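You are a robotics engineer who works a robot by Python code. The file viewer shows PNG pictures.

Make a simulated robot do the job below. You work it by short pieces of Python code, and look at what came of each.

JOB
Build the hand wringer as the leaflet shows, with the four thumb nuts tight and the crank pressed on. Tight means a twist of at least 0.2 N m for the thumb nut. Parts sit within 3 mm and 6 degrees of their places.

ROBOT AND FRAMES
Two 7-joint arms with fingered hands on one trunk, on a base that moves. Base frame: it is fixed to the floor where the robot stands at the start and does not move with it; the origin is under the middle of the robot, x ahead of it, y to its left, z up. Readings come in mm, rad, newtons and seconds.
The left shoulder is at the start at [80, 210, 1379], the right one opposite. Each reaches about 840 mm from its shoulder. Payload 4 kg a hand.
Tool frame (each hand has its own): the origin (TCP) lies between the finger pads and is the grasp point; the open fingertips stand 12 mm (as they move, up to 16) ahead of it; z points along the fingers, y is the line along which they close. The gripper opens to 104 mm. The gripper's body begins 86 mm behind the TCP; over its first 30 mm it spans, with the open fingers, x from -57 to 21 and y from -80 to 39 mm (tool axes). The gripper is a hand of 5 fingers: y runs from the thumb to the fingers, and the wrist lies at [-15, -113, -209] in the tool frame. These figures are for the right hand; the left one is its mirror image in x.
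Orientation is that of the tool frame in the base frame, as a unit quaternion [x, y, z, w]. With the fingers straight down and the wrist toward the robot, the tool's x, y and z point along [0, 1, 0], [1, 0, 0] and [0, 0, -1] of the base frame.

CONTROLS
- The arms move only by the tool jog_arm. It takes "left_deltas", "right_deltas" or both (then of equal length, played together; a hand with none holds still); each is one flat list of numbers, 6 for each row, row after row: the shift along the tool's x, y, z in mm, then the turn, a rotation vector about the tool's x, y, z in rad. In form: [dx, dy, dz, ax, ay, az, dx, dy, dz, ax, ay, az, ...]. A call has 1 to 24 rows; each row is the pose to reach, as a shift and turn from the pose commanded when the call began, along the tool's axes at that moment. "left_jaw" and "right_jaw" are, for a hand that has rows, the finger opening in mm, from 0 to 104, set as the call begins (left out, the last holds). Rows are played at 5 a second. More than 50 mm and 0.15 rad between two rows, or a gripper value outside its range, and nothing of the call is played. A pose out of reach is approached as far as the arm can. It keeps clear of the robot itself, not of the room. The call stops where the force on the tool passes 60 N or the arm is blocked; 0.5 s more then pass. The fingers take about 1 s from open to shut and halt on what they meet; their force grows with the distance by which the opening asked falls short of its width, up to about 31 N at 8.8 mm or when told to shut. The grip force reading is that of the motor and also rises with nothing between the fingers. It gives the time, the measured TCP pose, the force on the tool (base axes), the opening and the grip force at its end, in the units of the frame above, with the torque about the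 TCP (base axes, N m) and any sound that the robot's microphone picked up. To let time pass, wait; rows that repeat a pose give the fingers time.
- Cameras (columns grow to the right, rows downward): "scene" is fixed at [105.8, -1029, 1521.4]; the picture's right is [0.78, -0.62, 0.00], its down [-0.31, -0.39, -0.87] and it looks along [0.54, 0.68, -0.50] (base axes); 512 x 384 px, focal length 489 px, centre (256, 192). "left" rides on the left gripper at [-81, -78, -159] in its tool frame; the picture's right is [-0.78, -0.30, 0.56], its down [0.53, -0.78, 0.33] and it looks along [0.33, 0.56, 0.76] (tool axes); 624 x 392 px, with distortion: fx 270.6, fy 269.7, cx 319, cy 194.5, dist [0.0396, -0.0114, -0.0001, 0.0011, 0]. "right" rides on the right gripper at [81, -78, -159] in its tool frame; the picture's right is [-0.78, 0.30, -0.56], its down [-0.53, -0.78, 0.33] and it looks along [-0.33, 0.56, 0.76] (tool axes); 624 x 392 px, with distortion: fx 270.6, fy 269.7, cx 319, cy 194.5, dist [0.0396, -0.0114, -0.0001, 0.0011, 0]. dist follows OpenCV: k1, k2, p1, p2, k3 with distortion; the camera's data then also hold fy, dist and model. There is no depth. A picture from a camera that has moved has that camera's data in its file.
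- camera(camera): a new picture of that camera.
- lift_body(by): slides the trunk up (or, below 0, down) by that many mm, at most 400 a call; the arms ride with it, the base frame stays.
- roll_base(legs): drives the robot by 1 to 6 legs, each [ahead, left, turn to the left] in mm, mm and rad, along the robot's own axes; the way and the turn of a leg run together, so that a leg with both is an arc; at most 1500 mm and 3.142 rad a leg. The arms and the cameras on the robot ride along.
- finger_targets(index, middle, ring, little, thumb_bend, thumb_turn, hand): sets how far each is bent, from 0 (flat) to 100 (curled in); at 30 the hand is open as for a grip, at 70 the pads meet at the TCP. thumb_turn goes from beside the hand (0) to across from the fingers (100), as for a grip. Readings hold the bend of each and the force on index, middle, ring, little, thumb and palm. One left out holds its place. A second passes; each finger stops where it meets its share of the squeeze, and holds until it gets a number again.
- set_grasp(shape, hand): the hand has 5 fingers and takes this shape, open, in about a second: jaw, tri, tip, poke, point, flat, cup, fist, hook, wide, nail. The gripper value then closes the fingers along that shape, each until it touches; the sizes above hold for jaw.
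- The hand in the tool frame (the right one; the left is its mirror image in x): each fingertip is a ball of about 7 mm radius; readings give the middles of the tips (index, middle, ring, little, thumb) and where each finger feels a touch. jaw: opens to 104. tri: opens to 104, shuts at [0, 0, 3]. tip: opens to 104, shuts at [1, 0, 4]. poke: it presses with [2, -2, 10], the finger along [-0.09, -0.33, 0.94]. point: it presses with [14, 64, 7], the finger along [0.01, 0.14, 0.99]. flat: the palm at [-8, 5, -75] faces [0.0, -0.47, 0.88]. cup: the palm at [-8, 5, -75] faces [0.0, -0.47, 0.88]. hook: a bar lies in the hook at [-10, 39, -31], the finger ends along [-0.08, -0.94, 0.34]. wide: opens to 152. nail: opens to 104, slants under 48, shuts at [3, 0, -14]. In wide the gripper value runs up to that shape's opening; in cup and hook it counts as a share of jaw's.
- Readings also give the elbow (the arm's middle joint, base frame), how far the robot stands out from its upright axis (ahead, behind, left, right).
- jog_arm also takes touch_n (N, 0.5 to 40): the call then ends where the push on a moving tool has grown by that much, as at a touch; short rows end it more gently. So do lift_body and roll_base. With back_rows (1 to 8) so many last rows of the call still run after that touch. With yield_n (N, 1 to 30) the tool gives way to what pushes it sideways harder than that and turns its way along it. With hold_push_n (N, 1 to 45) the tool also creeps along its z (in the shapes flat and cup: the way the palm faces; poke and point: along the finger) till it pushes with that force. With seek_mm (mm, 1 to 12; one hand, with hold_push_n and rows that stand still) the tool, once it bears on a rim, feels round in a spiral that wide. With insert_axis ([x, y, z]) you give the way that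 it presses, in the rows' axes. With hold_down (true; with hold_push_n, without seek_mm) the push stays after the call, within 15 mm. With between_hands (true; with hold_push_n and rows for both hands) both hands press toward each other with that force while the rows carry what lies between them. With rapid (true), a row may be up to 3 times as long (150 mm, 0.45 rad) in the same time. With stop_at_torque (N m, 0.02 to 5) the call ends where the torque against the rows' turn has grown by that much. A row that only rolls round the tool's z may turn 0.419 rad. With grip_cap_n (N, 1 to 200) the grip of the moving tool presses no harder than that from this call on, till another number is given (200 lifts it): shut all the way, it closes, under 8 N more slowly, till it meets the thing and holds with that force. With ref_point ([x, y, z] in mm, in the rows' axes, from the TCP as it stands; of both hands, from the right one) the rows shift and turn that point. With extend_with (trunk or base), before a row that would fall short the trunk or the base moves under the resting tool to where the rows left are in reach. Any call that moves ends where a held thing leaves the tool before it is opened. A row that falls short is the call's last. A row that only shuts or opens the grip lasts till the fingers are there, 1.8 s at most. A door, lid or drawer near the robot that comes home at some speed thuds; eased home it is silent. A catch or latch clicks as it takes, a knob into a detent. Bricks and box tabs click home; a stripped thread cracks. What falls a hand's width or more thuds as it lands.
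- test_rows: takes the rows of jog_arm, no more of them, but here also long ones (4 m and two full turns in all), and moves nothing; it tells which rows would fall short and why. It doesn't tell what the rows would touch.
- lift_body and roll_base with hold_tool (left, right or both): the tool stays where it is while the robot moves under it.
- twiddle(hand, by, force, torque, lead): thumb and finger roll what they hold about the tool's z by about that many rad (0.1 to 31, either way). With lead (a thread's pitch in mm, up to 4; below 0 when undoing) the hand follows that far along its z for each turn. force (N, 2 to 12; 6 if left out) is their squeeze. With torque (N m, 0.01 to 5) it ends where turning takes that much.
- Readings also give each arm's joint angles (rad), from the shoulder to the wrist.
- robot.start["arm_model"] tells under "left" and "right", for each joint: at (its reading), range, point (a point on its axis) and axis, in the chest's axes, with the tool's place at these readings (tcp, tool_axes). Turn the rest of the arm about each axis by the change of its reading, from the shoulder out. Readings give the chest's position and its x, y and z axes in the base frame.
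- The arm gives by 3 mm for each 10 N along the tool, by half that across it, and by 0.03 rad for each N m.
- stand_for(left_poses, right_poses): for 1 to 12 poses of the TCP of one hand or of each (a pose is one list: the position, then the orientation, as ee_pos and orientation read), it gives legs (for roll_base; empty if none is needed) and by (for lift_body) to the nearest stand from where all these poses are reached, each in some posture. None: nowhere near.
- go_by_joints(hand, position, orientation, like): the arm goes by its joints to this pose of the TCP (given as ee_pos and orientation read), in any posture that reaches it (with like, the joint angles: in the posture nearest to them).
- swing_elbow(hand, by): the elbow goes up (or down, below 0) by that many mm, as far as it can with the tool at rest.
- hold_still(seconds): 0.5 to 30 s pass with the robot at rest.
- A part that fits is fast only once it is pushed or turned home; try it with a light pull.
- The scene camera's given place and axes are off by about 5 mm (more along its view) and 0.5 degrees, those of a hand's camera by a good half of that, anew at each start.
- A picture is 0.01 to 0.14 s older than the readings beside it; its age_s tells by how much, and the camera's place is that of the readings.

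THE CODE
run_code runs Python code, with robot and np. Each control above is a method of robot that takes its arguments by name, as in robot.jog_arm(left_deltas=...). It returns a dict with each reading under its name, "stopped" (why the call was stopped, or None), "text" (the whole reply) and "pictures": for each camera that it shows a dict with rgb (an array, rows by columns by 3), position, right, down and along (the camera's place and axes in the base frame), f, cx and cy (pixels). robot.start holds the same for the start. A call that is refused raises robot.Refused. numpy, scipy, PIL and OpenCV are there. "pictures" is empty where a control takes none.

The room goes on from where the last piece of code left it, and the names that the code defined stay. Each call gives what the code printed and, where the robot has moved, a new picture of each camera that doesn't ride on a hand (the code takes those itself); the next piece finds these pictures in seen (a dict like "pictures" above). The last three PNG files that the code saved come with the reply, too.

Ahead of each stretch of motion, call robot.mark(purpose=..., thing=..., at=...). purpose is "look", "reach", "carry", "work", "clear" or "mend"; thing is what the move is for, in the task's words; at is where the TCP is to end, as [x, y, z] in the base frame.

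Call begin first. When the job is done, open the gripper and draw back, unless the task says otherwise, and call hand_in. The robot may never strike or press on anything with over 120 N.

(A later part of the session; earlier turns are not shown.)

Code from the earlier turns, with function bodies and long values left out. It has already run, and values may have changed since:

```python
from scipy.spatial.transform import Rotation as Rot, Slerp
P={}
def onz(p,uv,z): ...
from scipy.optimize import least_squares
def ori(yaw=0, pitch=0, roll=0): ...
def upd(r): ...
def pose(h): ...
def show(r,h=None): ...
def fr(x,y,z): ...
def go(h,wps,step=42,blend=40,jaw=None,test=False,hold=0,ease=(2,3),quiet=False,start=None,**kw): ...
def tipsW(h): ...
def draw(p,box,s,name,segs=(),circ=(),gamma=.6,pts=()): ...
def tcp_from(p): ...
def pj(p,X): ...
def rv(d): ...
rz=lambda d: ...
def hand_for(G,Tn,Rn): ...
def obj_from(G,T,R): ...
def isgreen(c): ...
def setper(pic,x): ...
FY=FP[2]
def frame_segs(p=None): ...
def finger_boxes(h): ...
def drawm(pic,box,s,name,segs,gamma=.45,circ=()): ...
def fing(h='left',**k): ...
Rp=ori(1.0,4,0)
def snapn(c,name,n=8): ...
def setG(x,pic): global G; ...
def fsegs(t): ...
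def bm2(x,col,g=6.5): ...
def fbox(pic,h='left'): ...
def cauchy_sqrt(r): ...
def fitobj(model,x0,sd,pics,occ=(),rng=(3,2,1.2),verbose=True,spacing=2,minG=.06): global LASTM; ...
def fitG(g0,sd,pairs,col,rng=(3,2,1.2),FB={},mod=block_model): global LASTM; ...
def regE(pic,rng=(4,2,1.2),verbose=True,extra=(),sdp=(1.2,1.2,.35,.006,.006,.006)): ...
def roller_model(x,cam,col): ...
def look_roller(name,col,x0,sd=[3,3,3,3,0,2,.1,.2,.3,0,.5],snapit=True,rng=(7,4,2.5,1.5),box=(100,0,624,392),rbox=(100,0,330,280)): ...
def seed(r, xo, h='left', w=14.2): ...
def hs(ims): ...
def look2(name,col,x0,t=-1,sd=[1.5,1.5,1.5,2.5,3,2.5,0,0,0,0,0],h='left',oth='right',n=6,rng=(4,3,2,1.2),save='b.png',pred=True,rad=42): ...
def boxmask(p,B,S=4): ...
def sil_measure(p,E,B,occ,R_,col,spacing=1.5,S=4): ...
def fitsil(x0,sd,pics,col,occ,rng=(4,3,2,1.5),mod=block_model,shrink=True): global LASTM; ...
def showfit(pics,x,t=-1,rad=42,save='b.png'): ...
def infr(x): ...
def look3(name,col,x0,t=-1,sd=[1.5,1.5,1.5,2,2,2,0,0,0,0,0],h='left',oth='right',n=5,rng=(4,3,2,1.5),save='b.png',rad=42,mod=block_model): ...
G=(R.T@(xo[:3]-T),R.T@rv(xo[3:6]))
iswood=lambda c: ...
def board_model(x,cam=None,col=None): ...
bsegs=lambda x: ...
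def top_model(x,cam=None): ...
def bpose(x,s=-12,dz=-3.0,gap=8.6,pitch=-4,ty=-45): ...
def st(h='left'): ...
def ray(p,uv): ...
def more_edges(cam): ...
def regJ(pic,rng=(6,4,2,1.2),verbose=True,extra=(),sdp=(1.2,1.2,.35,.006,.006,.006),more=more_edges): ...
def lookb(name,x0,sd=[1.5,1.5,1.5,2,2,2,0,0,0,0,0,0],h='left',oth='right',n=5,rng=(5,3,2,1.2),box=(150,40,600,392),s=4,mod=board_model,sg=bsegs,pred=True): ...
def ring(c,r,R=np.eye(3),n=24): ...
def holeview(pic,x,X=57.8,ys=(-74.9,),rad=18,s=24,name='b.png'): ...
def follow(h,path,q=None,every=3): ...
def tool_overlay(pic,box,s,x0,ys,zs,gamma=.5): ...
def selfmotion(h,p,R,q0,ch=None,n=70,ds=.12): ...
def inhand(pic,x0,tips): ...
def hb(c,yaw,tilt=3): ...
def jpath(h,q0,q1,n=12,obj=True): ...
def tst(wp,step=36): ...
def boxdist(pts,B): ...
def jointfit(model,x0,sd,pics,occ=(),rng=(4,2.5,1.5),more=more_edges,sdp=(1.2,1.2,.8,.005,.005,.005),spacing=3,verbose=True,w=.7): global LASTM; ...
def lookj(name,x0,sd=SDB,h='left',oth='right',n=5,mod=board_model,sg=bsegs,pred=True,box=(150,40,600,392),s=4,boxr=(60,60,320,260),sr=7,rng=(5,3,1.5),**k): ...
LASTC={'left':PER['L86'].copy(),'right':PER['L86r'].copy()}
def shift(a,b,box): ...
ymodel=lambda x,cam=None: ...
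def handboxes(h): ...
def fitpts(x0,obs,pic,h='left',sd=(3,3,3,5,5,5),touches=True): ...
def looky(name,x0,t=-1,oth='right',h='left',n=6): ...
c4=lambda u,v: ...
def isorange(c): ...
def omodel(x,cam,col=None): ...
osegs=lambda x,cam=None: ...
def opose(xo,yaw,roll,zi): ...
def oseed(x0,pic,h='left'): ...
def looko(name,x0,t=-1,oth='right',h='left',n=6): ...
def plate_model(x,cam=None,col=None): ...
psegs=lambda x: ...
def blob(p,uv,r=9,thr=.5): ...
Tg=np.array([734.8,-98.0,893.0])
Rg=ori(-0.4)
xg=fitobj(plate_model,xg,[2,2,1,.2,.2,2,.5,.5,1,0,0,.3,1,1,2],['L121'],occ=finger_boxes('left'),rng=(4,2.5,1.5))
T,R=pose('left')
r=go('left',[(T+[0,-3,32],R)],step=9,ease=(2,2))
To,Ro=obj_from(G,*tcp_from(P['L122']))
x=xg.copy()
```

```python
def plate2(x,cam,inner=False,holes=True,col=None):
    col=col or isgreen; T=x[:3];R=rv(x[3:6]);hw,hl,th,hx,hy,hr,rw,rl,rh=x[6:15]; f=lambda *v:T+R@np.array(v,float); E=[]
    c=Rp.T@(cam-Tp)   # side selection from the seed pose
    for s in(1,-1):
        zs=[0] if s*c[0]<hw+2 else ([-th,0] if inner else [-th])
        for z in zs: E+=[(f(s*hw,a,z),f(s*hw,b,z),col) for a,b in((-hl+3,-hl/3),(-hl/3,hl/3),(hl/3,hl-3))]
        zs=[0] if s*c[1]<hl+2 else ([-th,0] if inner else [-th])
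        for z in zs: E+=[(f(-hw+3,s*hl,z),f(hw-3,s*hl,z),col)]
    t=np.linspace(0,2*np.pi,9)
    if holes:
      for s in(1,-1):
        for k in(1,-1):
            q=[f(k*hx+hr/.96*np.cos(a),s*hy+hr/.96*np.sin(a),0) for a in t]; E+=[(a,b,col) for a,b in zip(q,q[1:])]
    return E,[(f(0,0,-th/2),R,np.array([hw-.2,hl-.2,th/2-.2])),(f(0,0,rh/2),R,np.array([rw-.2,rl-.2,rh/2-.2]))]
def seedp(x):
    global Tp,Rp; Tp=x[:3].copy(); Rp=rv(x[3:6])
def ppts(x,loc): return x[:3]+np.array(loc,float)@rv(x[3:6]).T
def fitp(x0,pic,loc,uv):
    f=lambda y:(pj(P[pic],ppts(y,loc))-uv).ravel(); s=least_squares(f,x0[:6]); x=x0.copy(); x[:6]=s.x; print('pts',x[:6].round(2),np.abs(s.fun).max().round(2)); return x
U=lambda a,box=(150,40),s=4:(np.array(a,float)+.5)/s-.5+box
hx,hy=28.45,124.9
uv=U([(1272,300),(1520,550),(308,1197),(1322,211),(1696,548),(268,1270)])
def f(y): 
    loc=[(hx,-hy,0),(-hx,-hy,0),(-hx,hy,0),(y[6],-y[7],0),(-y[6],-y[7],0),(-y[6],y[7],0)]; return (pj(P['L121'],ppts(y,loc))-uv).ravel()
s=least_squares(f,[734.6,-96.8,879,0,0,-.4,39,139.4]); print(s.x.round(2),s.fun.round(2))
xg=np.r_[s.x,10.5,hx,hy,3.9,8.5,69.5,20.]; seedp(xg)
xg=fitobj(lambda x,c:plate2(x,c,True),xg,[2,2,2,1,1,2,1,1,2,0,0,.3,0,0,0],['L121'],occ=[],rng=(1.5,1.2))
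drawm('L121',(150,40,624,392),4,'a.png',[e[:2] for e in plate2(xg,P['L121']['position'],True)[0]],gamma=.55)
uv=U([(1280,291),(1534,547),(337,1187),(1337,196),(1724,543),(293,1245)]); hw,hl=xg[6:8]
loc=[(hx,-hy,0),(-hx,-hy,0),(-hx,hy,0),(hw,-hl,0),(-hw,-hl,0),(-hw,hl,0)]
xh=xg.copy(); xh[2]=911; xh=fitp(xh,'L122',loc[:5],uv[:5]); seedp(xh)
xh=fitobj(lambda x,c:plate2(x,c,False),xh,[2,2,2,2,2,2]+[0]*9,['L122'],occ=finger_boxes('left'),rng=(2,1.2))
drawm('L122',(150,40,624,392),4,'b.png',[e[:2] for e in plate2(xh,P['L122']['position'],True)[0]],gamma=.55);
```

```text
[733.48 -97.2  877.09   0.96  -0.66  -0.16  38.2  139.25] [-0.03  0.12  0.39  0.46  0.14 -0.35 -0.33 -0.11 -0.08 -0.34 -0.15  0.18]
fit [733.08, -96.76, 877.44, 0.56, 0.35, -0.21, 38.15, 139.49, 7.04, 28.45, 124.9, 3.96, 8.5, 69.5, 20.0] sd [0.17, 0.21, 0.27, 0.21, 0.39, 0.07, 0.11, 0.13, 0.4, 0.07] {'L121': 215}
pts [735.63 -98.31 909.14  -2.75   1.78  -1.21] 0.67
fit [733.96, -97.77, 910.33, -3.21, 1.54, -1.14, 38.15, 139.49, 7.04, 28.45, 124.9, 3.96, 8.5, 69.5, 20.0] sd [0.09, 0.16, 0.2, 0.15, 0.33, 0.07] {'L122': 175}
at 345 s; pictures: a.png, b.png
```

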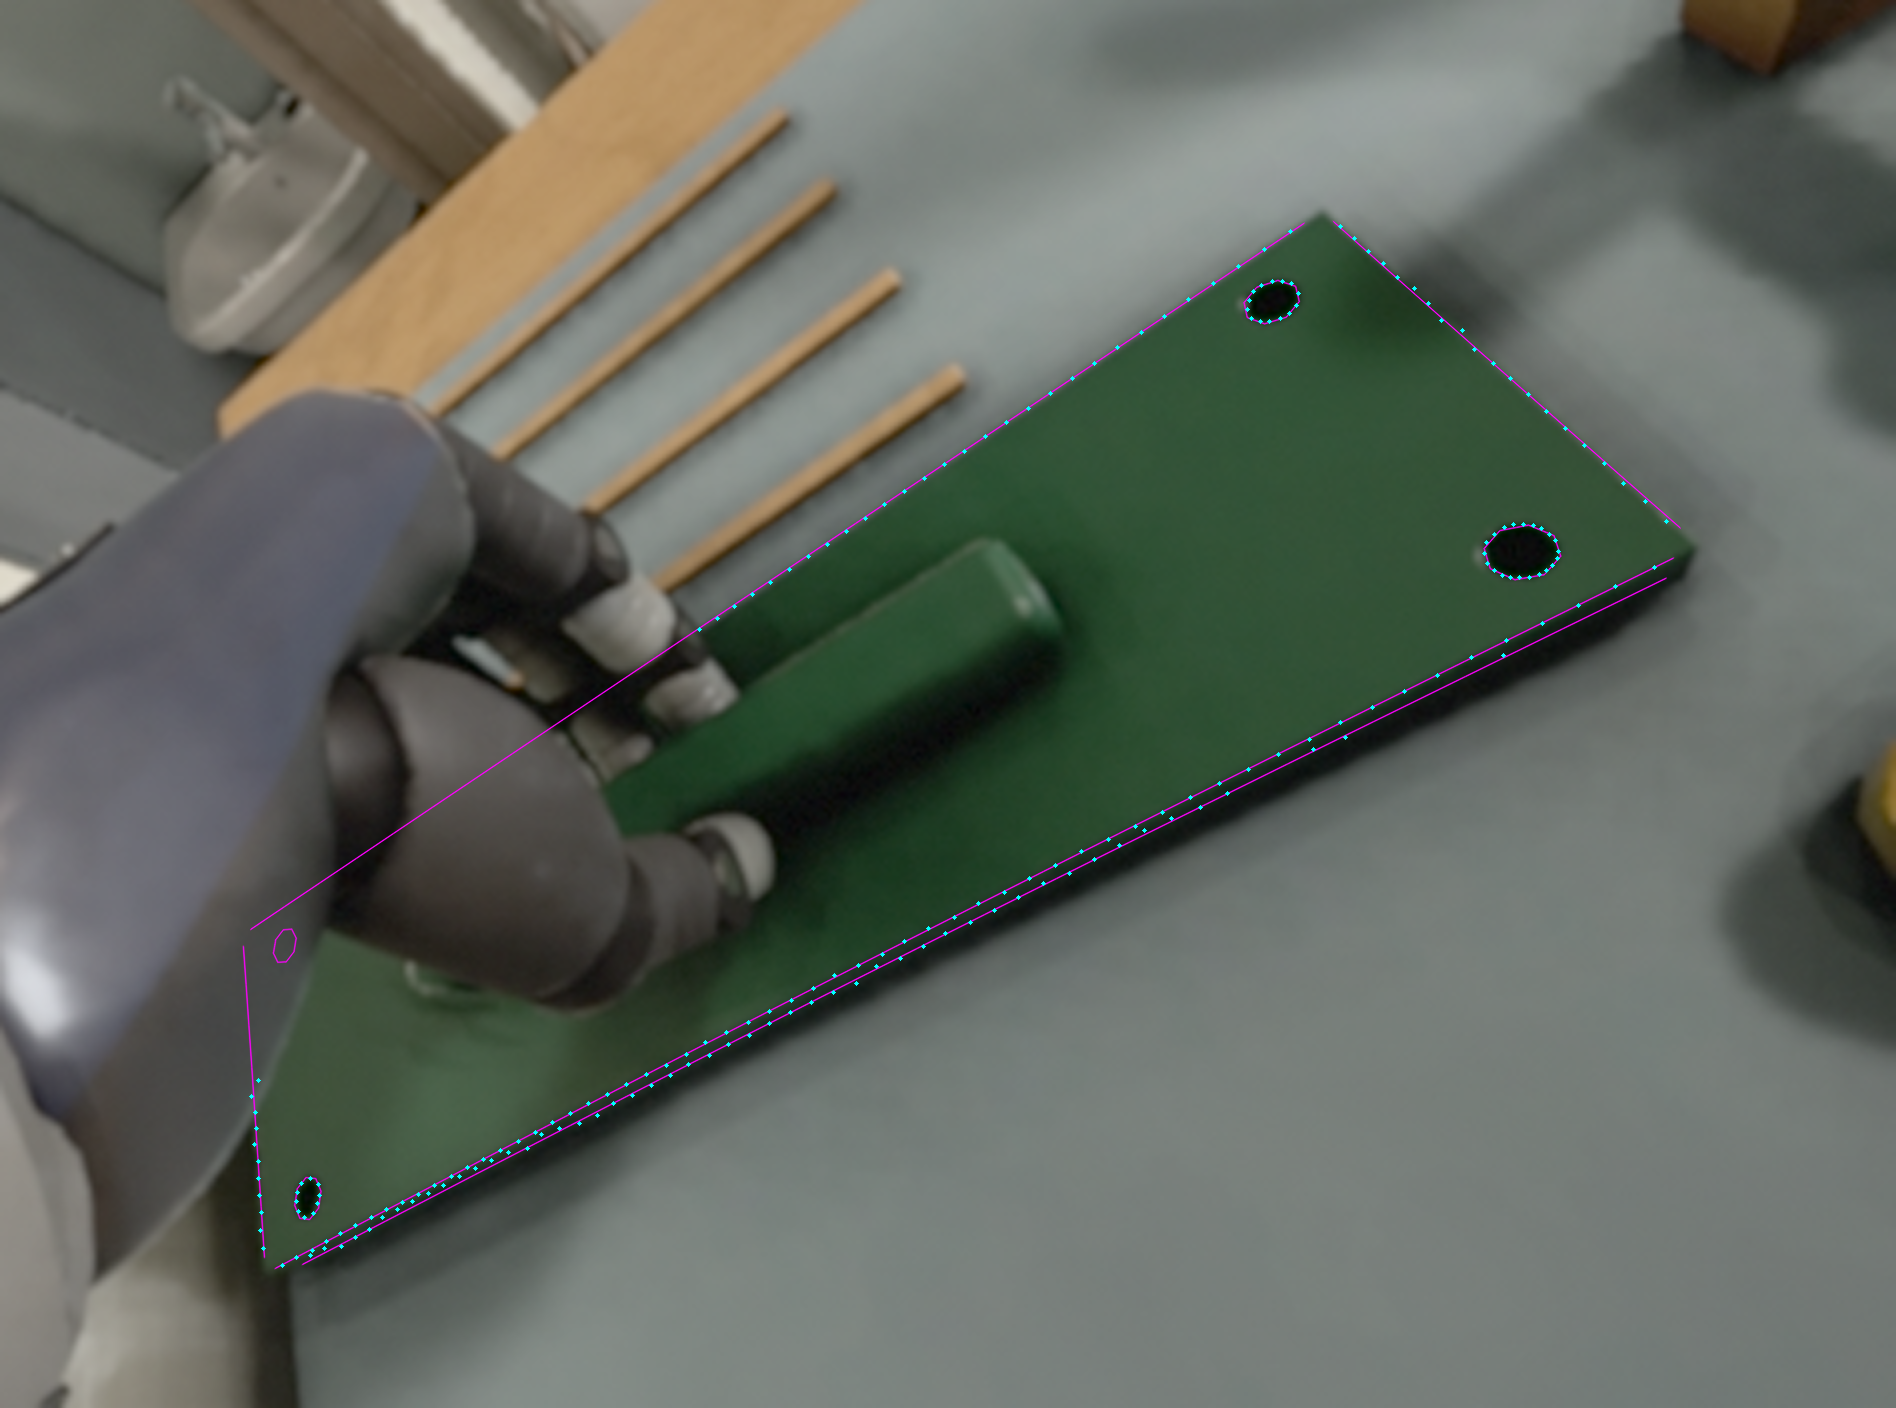

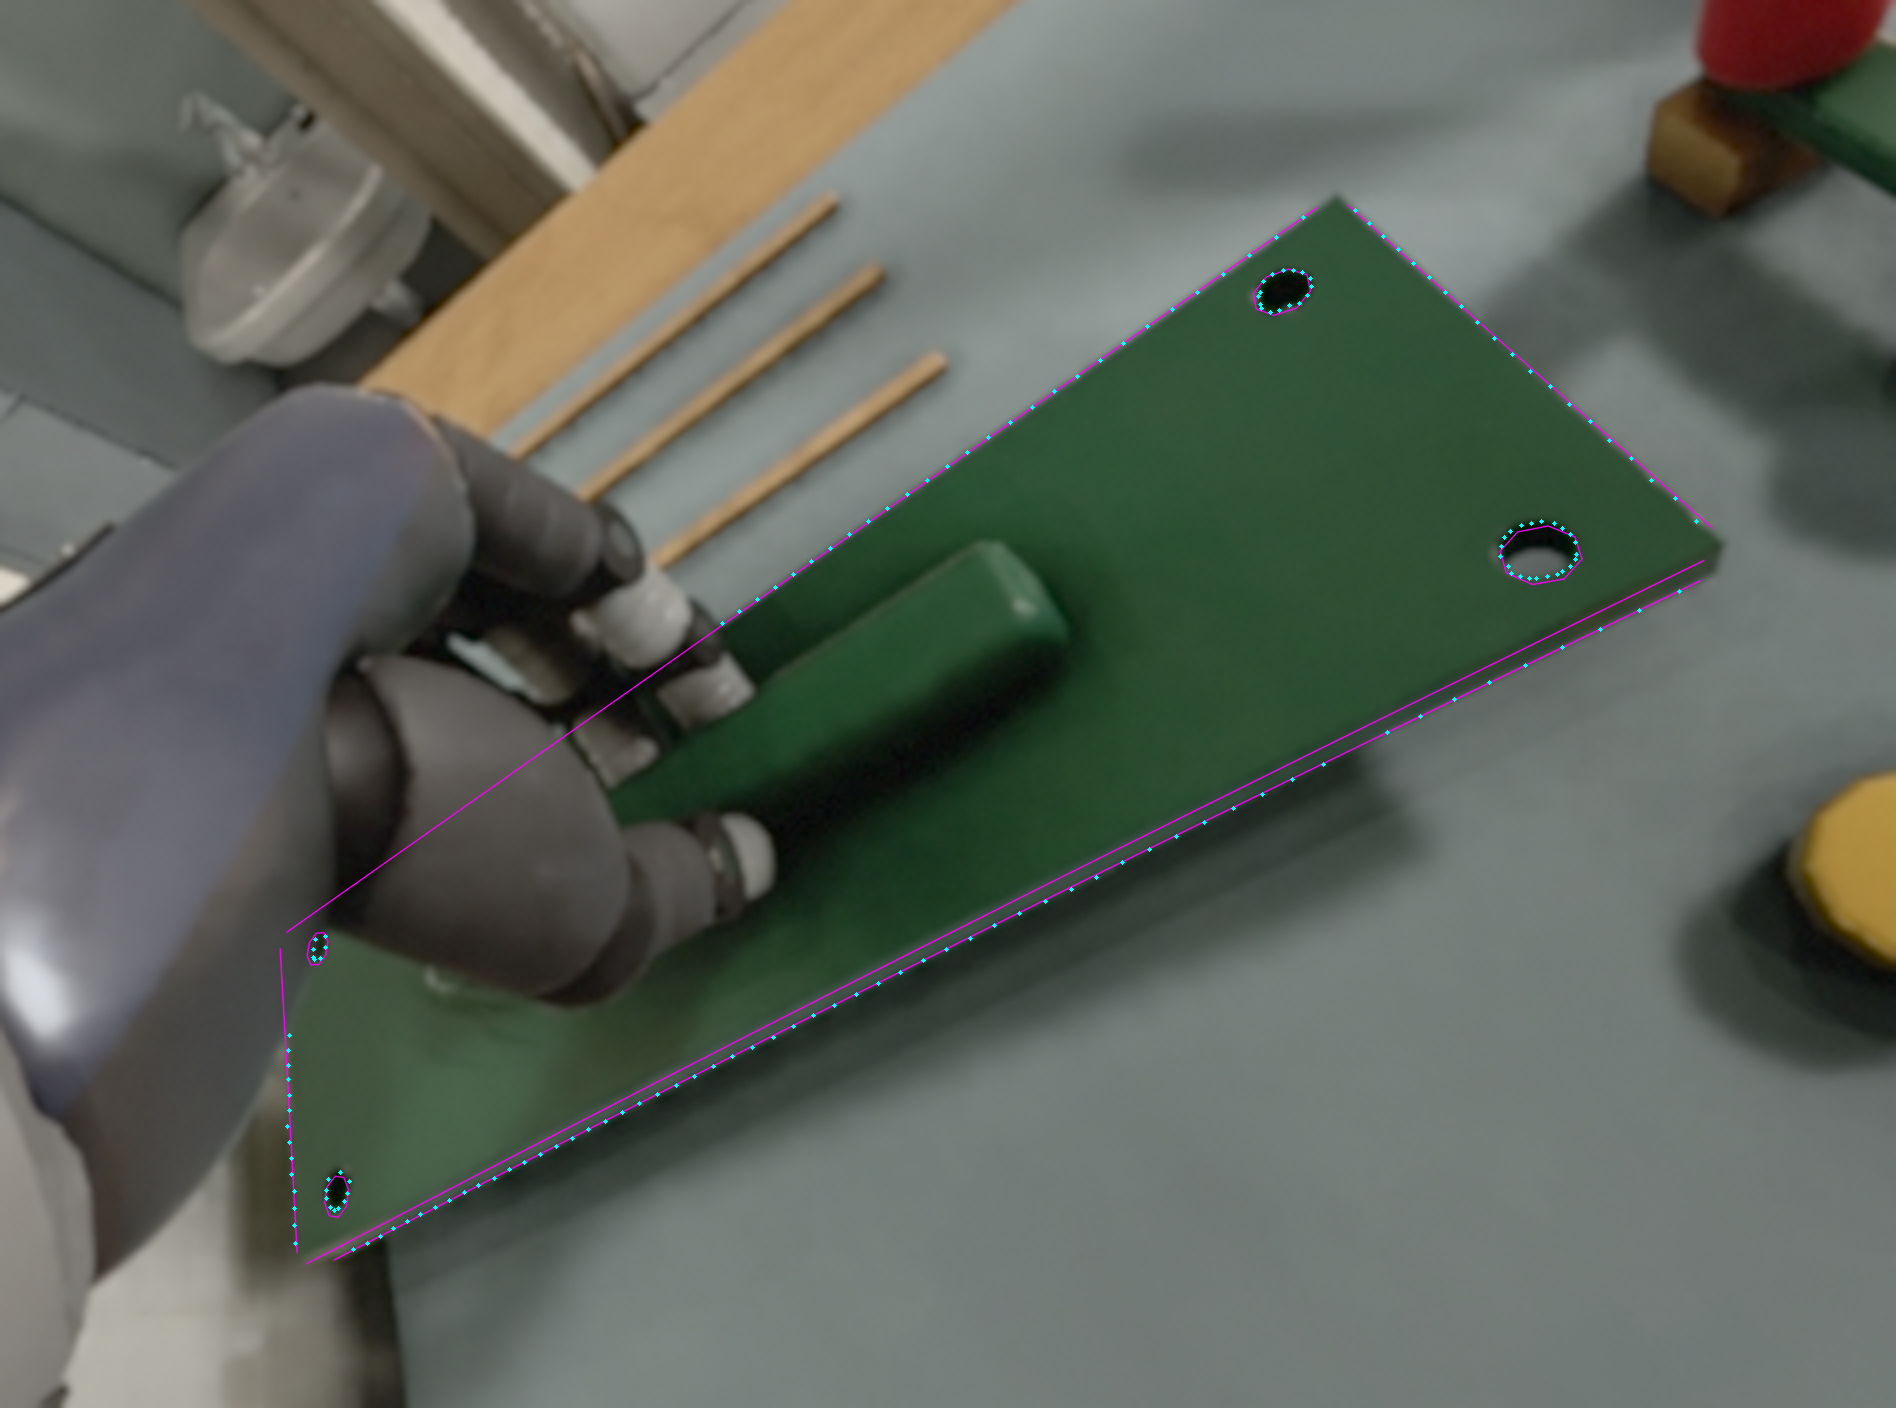

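```python
xh[8]=10; xh[6]=38.3
xh=fitobj(lambda x,c:plate2(x,c,False),xh,[2,2,2,2,2,2,.3,0,1.5]+[0]*6,['L122'],occ=finger_boxes('left'),rng=(2,1.2))
setG(xh,'L122')
Rn=rz(FY); Tn=fr(0,0,1057+9+10); Th,Rh=hand_for(G,Tn,Rn); print(Th.round(1))
T,R=pose('left')
wp=[(np.array([712,-130,1040.]),Rh,60),(np.array([665,-270,1125.]),Rh,70),(Th+[0,15,32],Rh,25),(Th,Rh)]
rr=tst(wp,30)
if 'every row' in rr['text']:
    r=go('left',wp,step=30,ease=(3,6)); print(tipsW('left').round(1), r.get('left_touch'))
    snapn('left','L123',5); snapn('right','L123r',5)
    for i in('L123','L123r'): setper(i,LASTC[P[i]['cam']])
    To,Ro=obj_from(G,*tcp_from(P['L123'])); x=xh.copy(); x[:3]=To; x[3:6]=np.degrees(Rot.from_matrix(Ro).as_rotvec()); infr(x); seedp(x)
    p2segs=lambda x:[e[:2] for e in plate_model(x)[0]]
    draw(P['L123'],(150,40,624,392),4,'a.png',segs=p2segs(x)+frame_segs(),gamma=.55)
    draw(P['L123r'],(60,0,340,240),7,'b.png',segs=p2segs(x),gamma=.55)
```

```text
fit [735.25, -98.34, 909.37, -2.75, 1.97, -1.07, 38.14, 139.49, 11.19, 28.45, 124.9, 3.96, 8.5, 69.5, 20.0] sd [0.15, 0.17, 0.23, 0.16, 0.3, 0.07, 0.16, 0.74] {'L122': 174}
[ 621.1 -574.6 1091.8]
every row is in reach
t 352.3 stopped: None
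  left pos [621.9, -577.2, 1094.7] F [0.1, -0.3, -7.3] T [-0.07, -0.06, 0.03] w 8.1 gf 31.1 ff [13.9, 7.1, 4.9, 0.0, 25.4, 0.0] elbow [239.3, -481.2, 1176.4]
  err [ 0.8 -2.6  2.9] [-0.37  0.15  0.26]
[[ 635.6 -581.4 1090.8]
 [ 633.5 -565.6 1092.4]
 [ 632.8 -549.1 1094.8]
 [ 631.2 -536.  1109. ]
 [ 607.4 -574.5 1091. ]] [[-5.8, 10.7, 4.0], [10.7, 7.9, 3.3], [27.4, 5.9, 0.8], None, [4.1, -9.4, 2.8]]
noise 3.06
in frame [   4.5   -4.2 1079.3] [-0.3 -0.2  0.4]
at 352 s; pictures: scene, a.png, b.png
```

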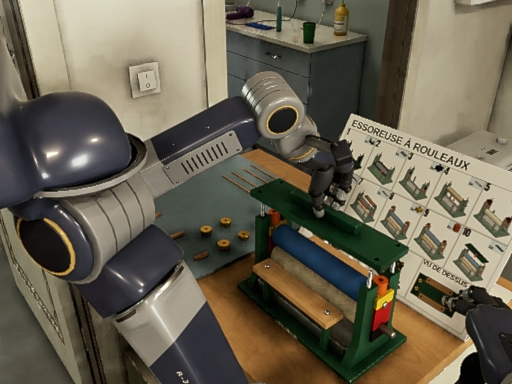

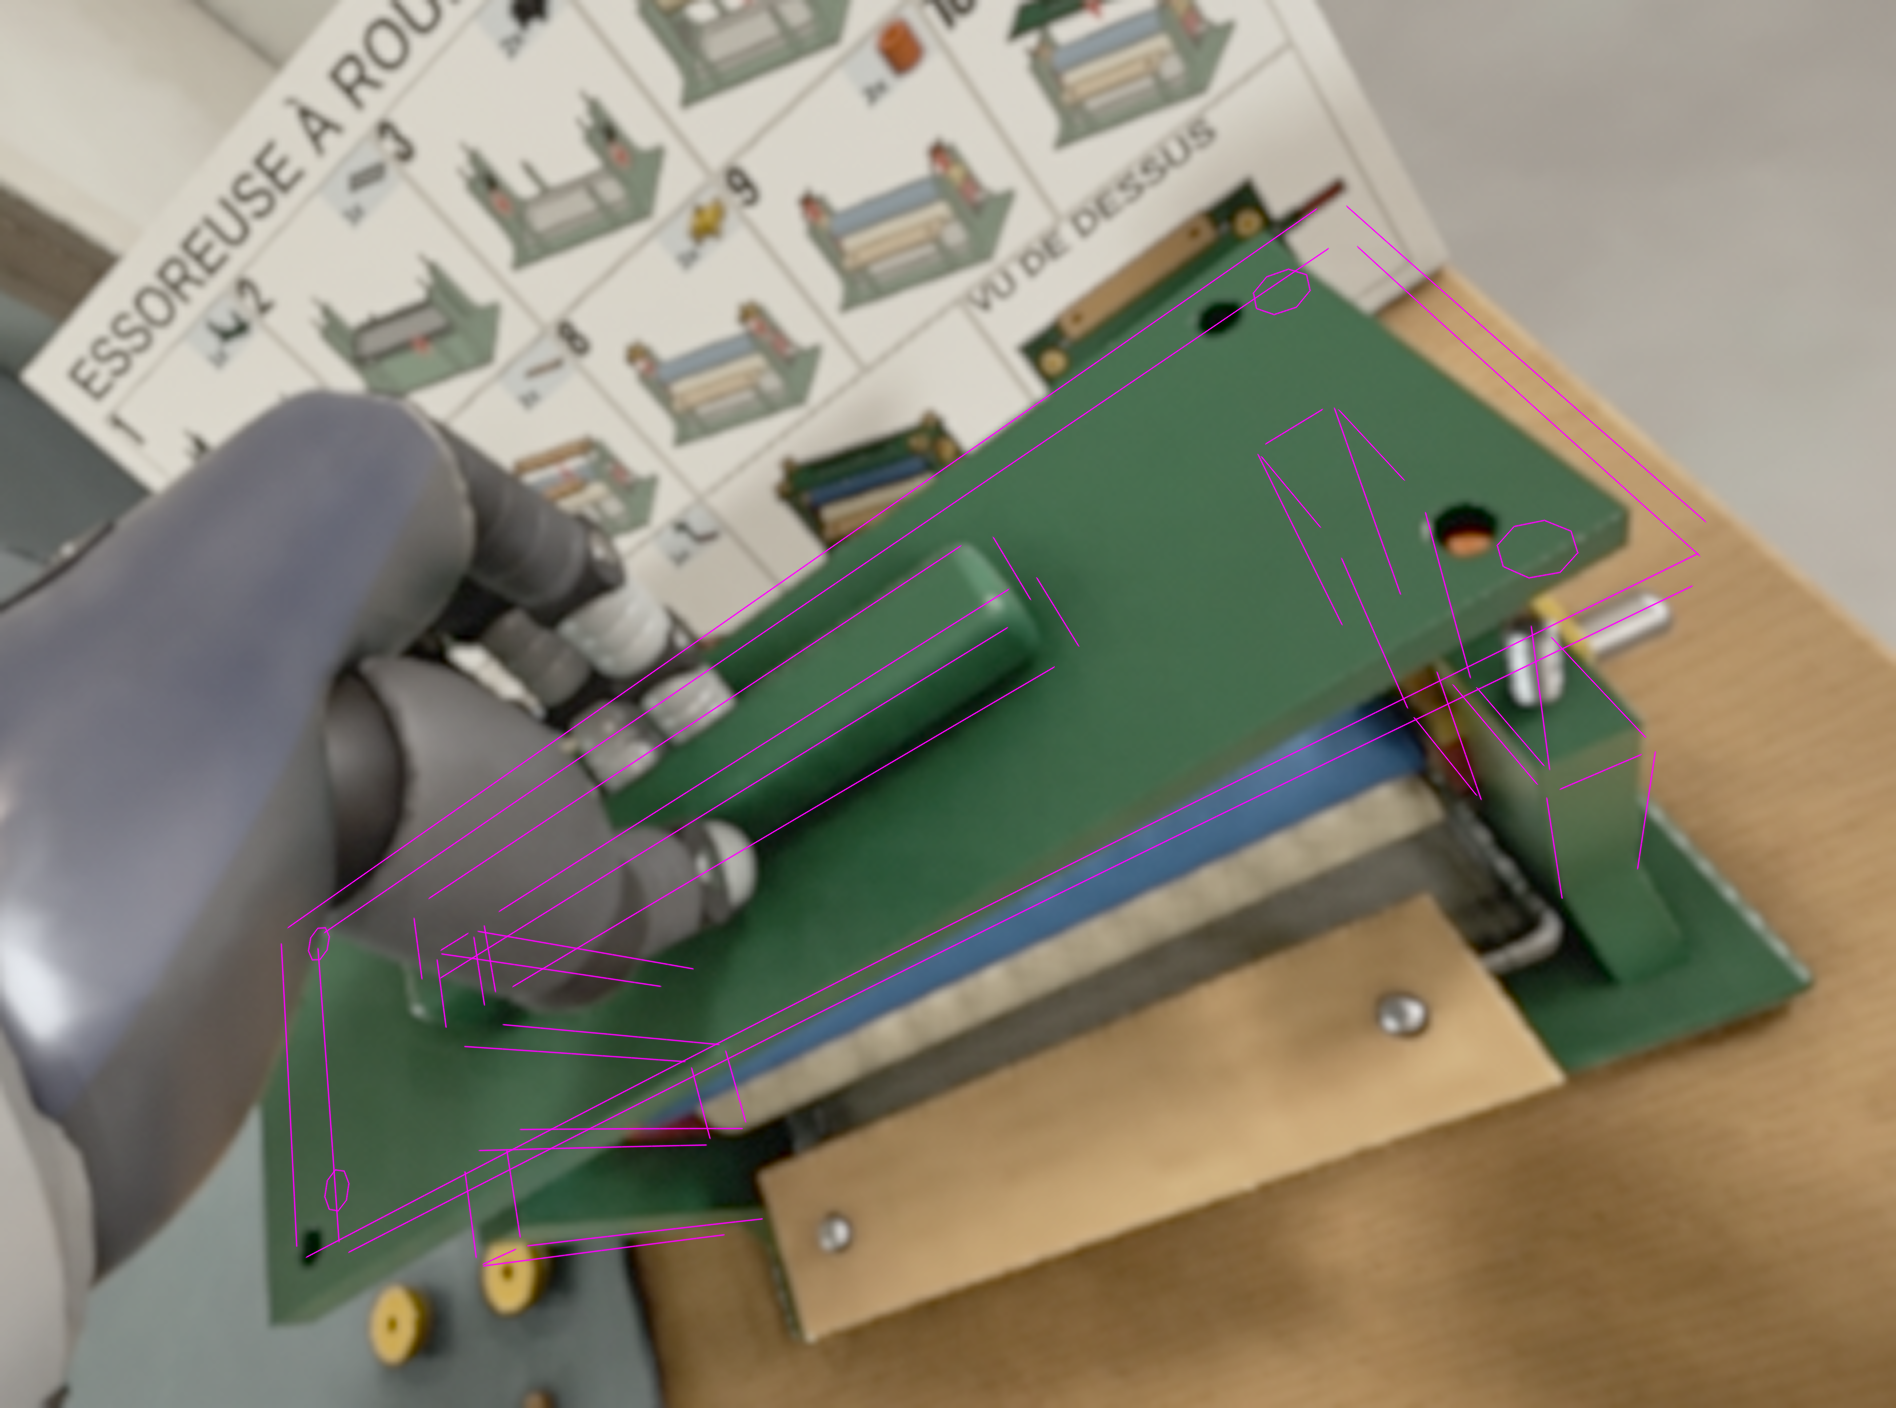

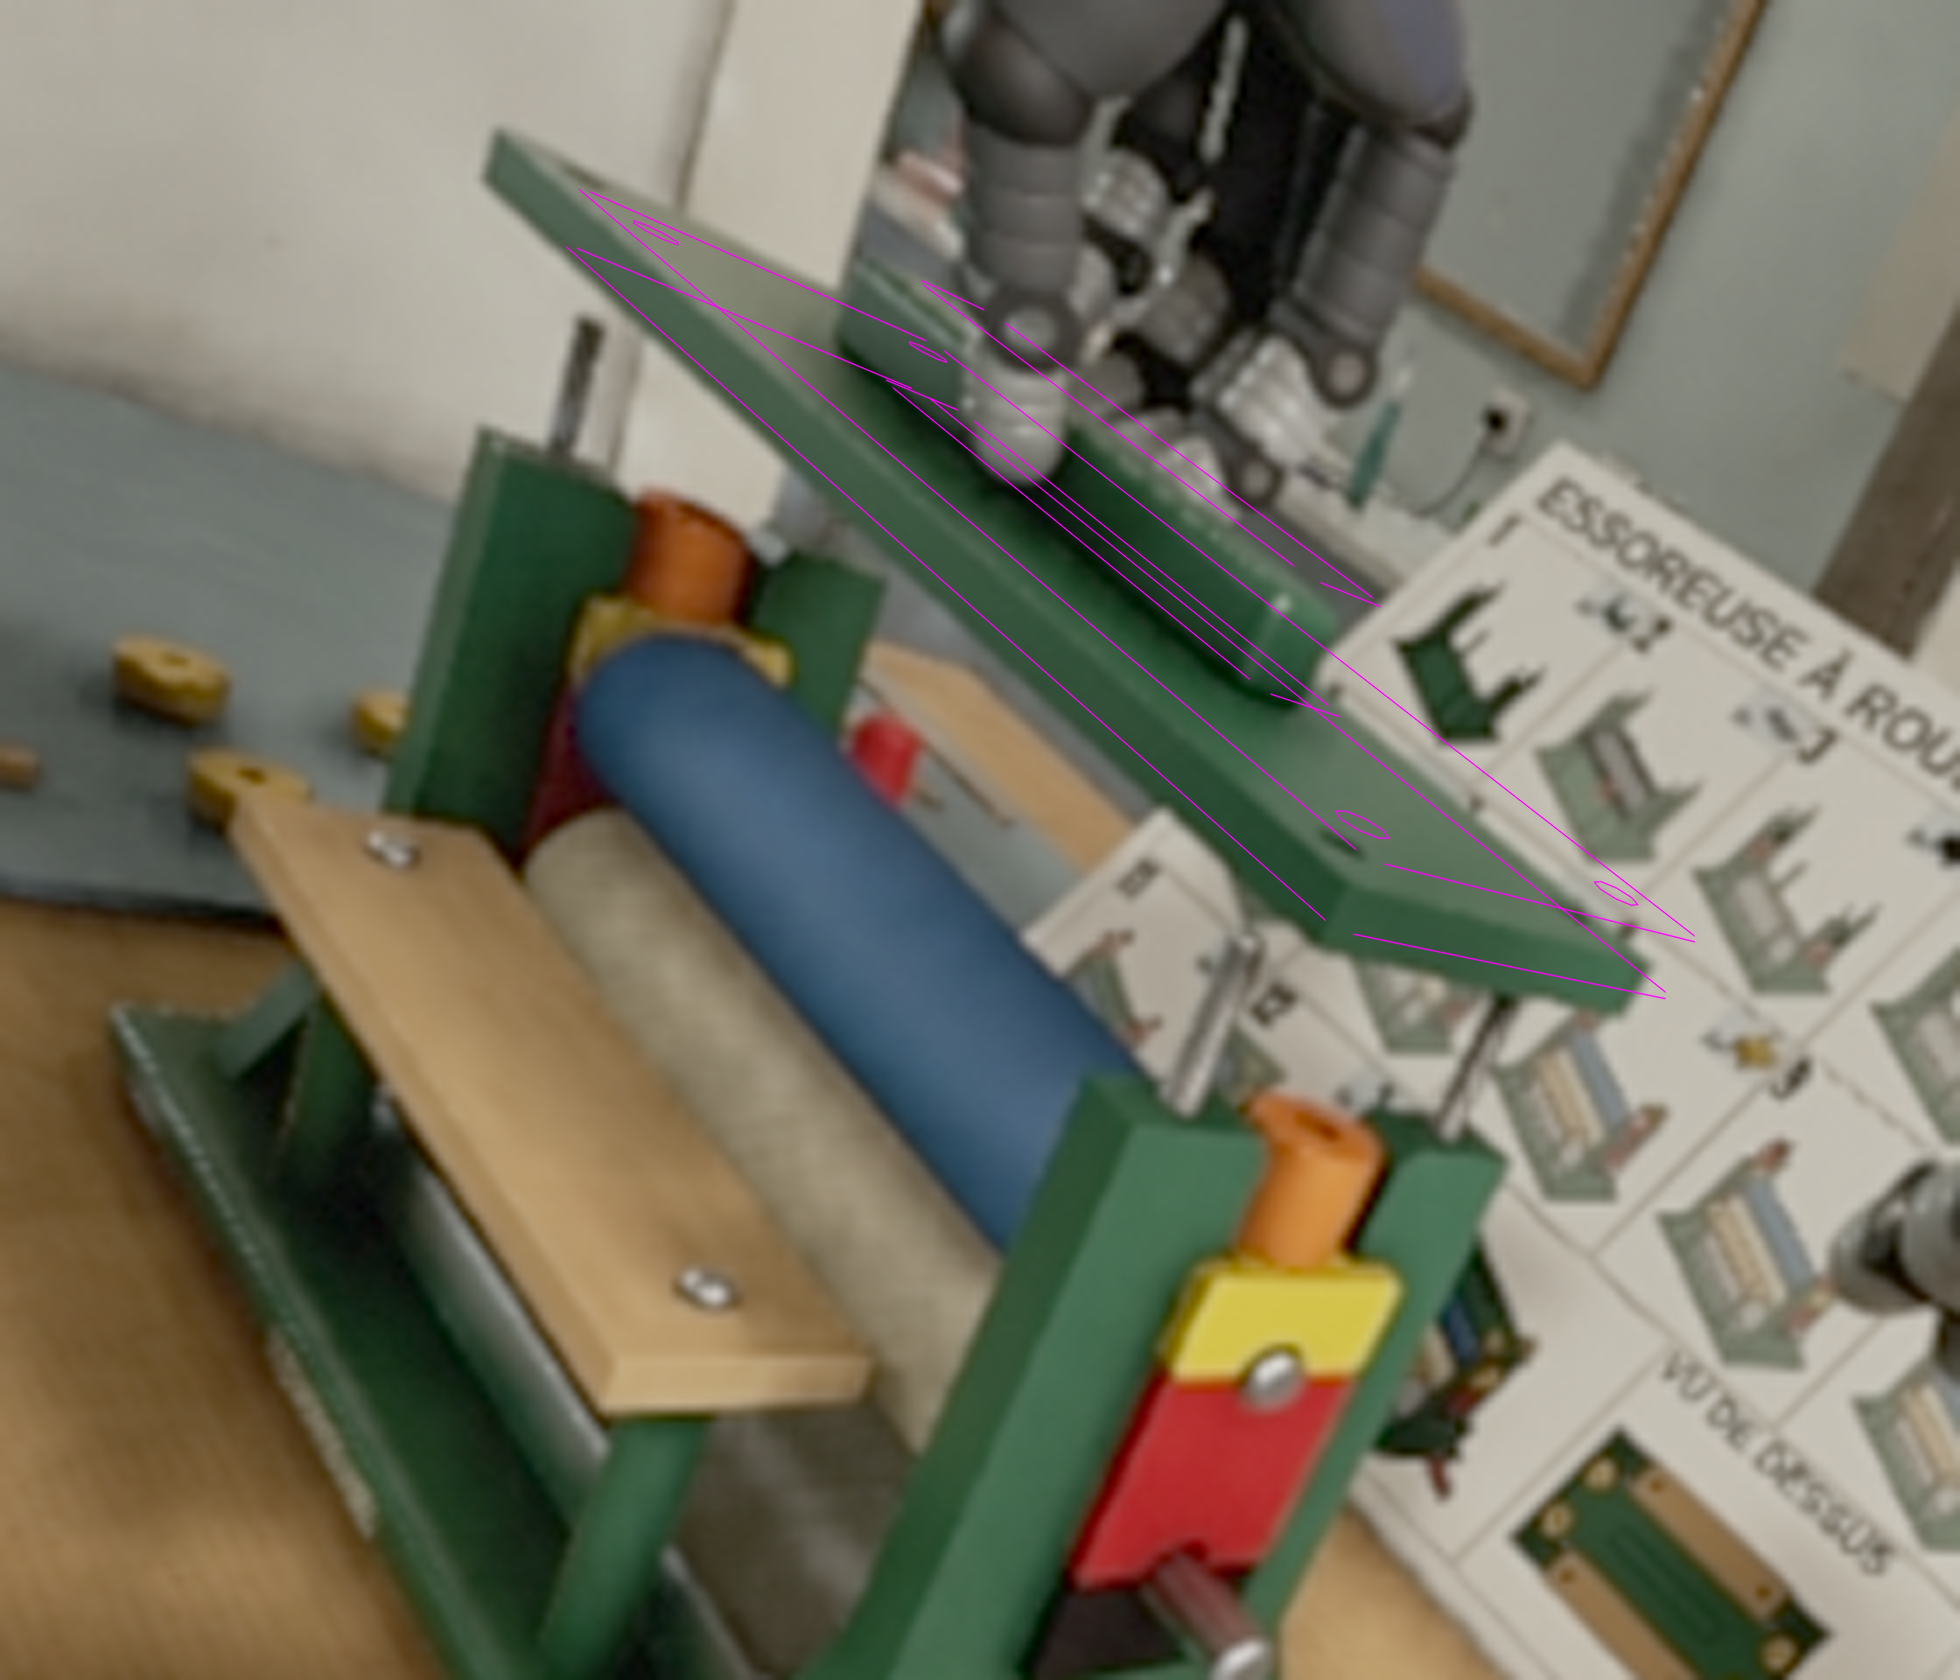

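```python
hw,hl,th=xh[6:9]
uvL=U([(1220,318),(1466,531),(312,1247),(1630,513),(272,1325)]); locL=[(hx,-hy,0),(-hx,-hy,0),(-hx,hy,0),(-hw,-hl,0),(-hw,hl,0)]
uvR=U([(497,127),(483,178),(1345,886),(1322,948),(1653,962),(1625,1015)],(60,0),7); locR=[(-hw,hl,0),(-hw,hl,-10.5),(-hw,-hl,0),(-hw,-hl,-10.5),(hw,-hl,0),(hw,-hl,-10.5)]
s=least_squares(lambda y:np.r_[(pj(P['L123'],ppts(y,locL))-uvL).ravel(),(pj(P['L123r'],ppts(y,locR))-uvR).ravel()],x[:6]); print(s.x.round(2),s.fun.round(1))
x[:6]=s.x; x[8]=10.5; seedp(x)
pm=lambda x,c:plate2(x,c,False)
x=jointfit(pm,x,[3,3,3,2,2,2,.2,.2,1]+[0]*6,['L123','L123r'],finger_boxes('left'),rng=(3,2,1.3))
p2segs=lambda x,c=None:[e[:2] for e in plate_model(x)[0]]
drawm('L123',(150,40,624,392),4,'a.png',p2segs(x),gamma=.55)
drawm('L123r',(60,0,340,240),7,'b.png',p2segs(x),gamma=.55);
```

```text
[ 623.25 -571.68 1076.84    1.33    3.67    4.1 ] [-0.6  2.4 -0.7  3.   0.5  0.6  0.9  2.9 -0.2  0.9  1.5 -0.2  1.1  0.1
  5.4 -0.5  3.9 -0.5  3.   1.1  2.8  0.5]
joint [621.21, -571.61, 1077.46, 1.94, 2.91, 4.29, 38.02, 139.47, 11.44] sd [0.33, 0.27, 0.41, 0.17, 0.36, 0.14, 0.16, 0.17, 0.41]
   L123 [0.664, 0.8494, -0.4992, -0.0025, -0.001, 0.0003] 103 152 mad 0.47 0.26
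   L123r [0.1028, -0.253, 0.0321, -0.0019, -0.0007, 0.0005] 221 93 mad 0.28 0.16
in frame [   0.7    2.3 1077.5] [1.9 2.9 4.6]
at 352 s; pictures: a.png, b.png
```

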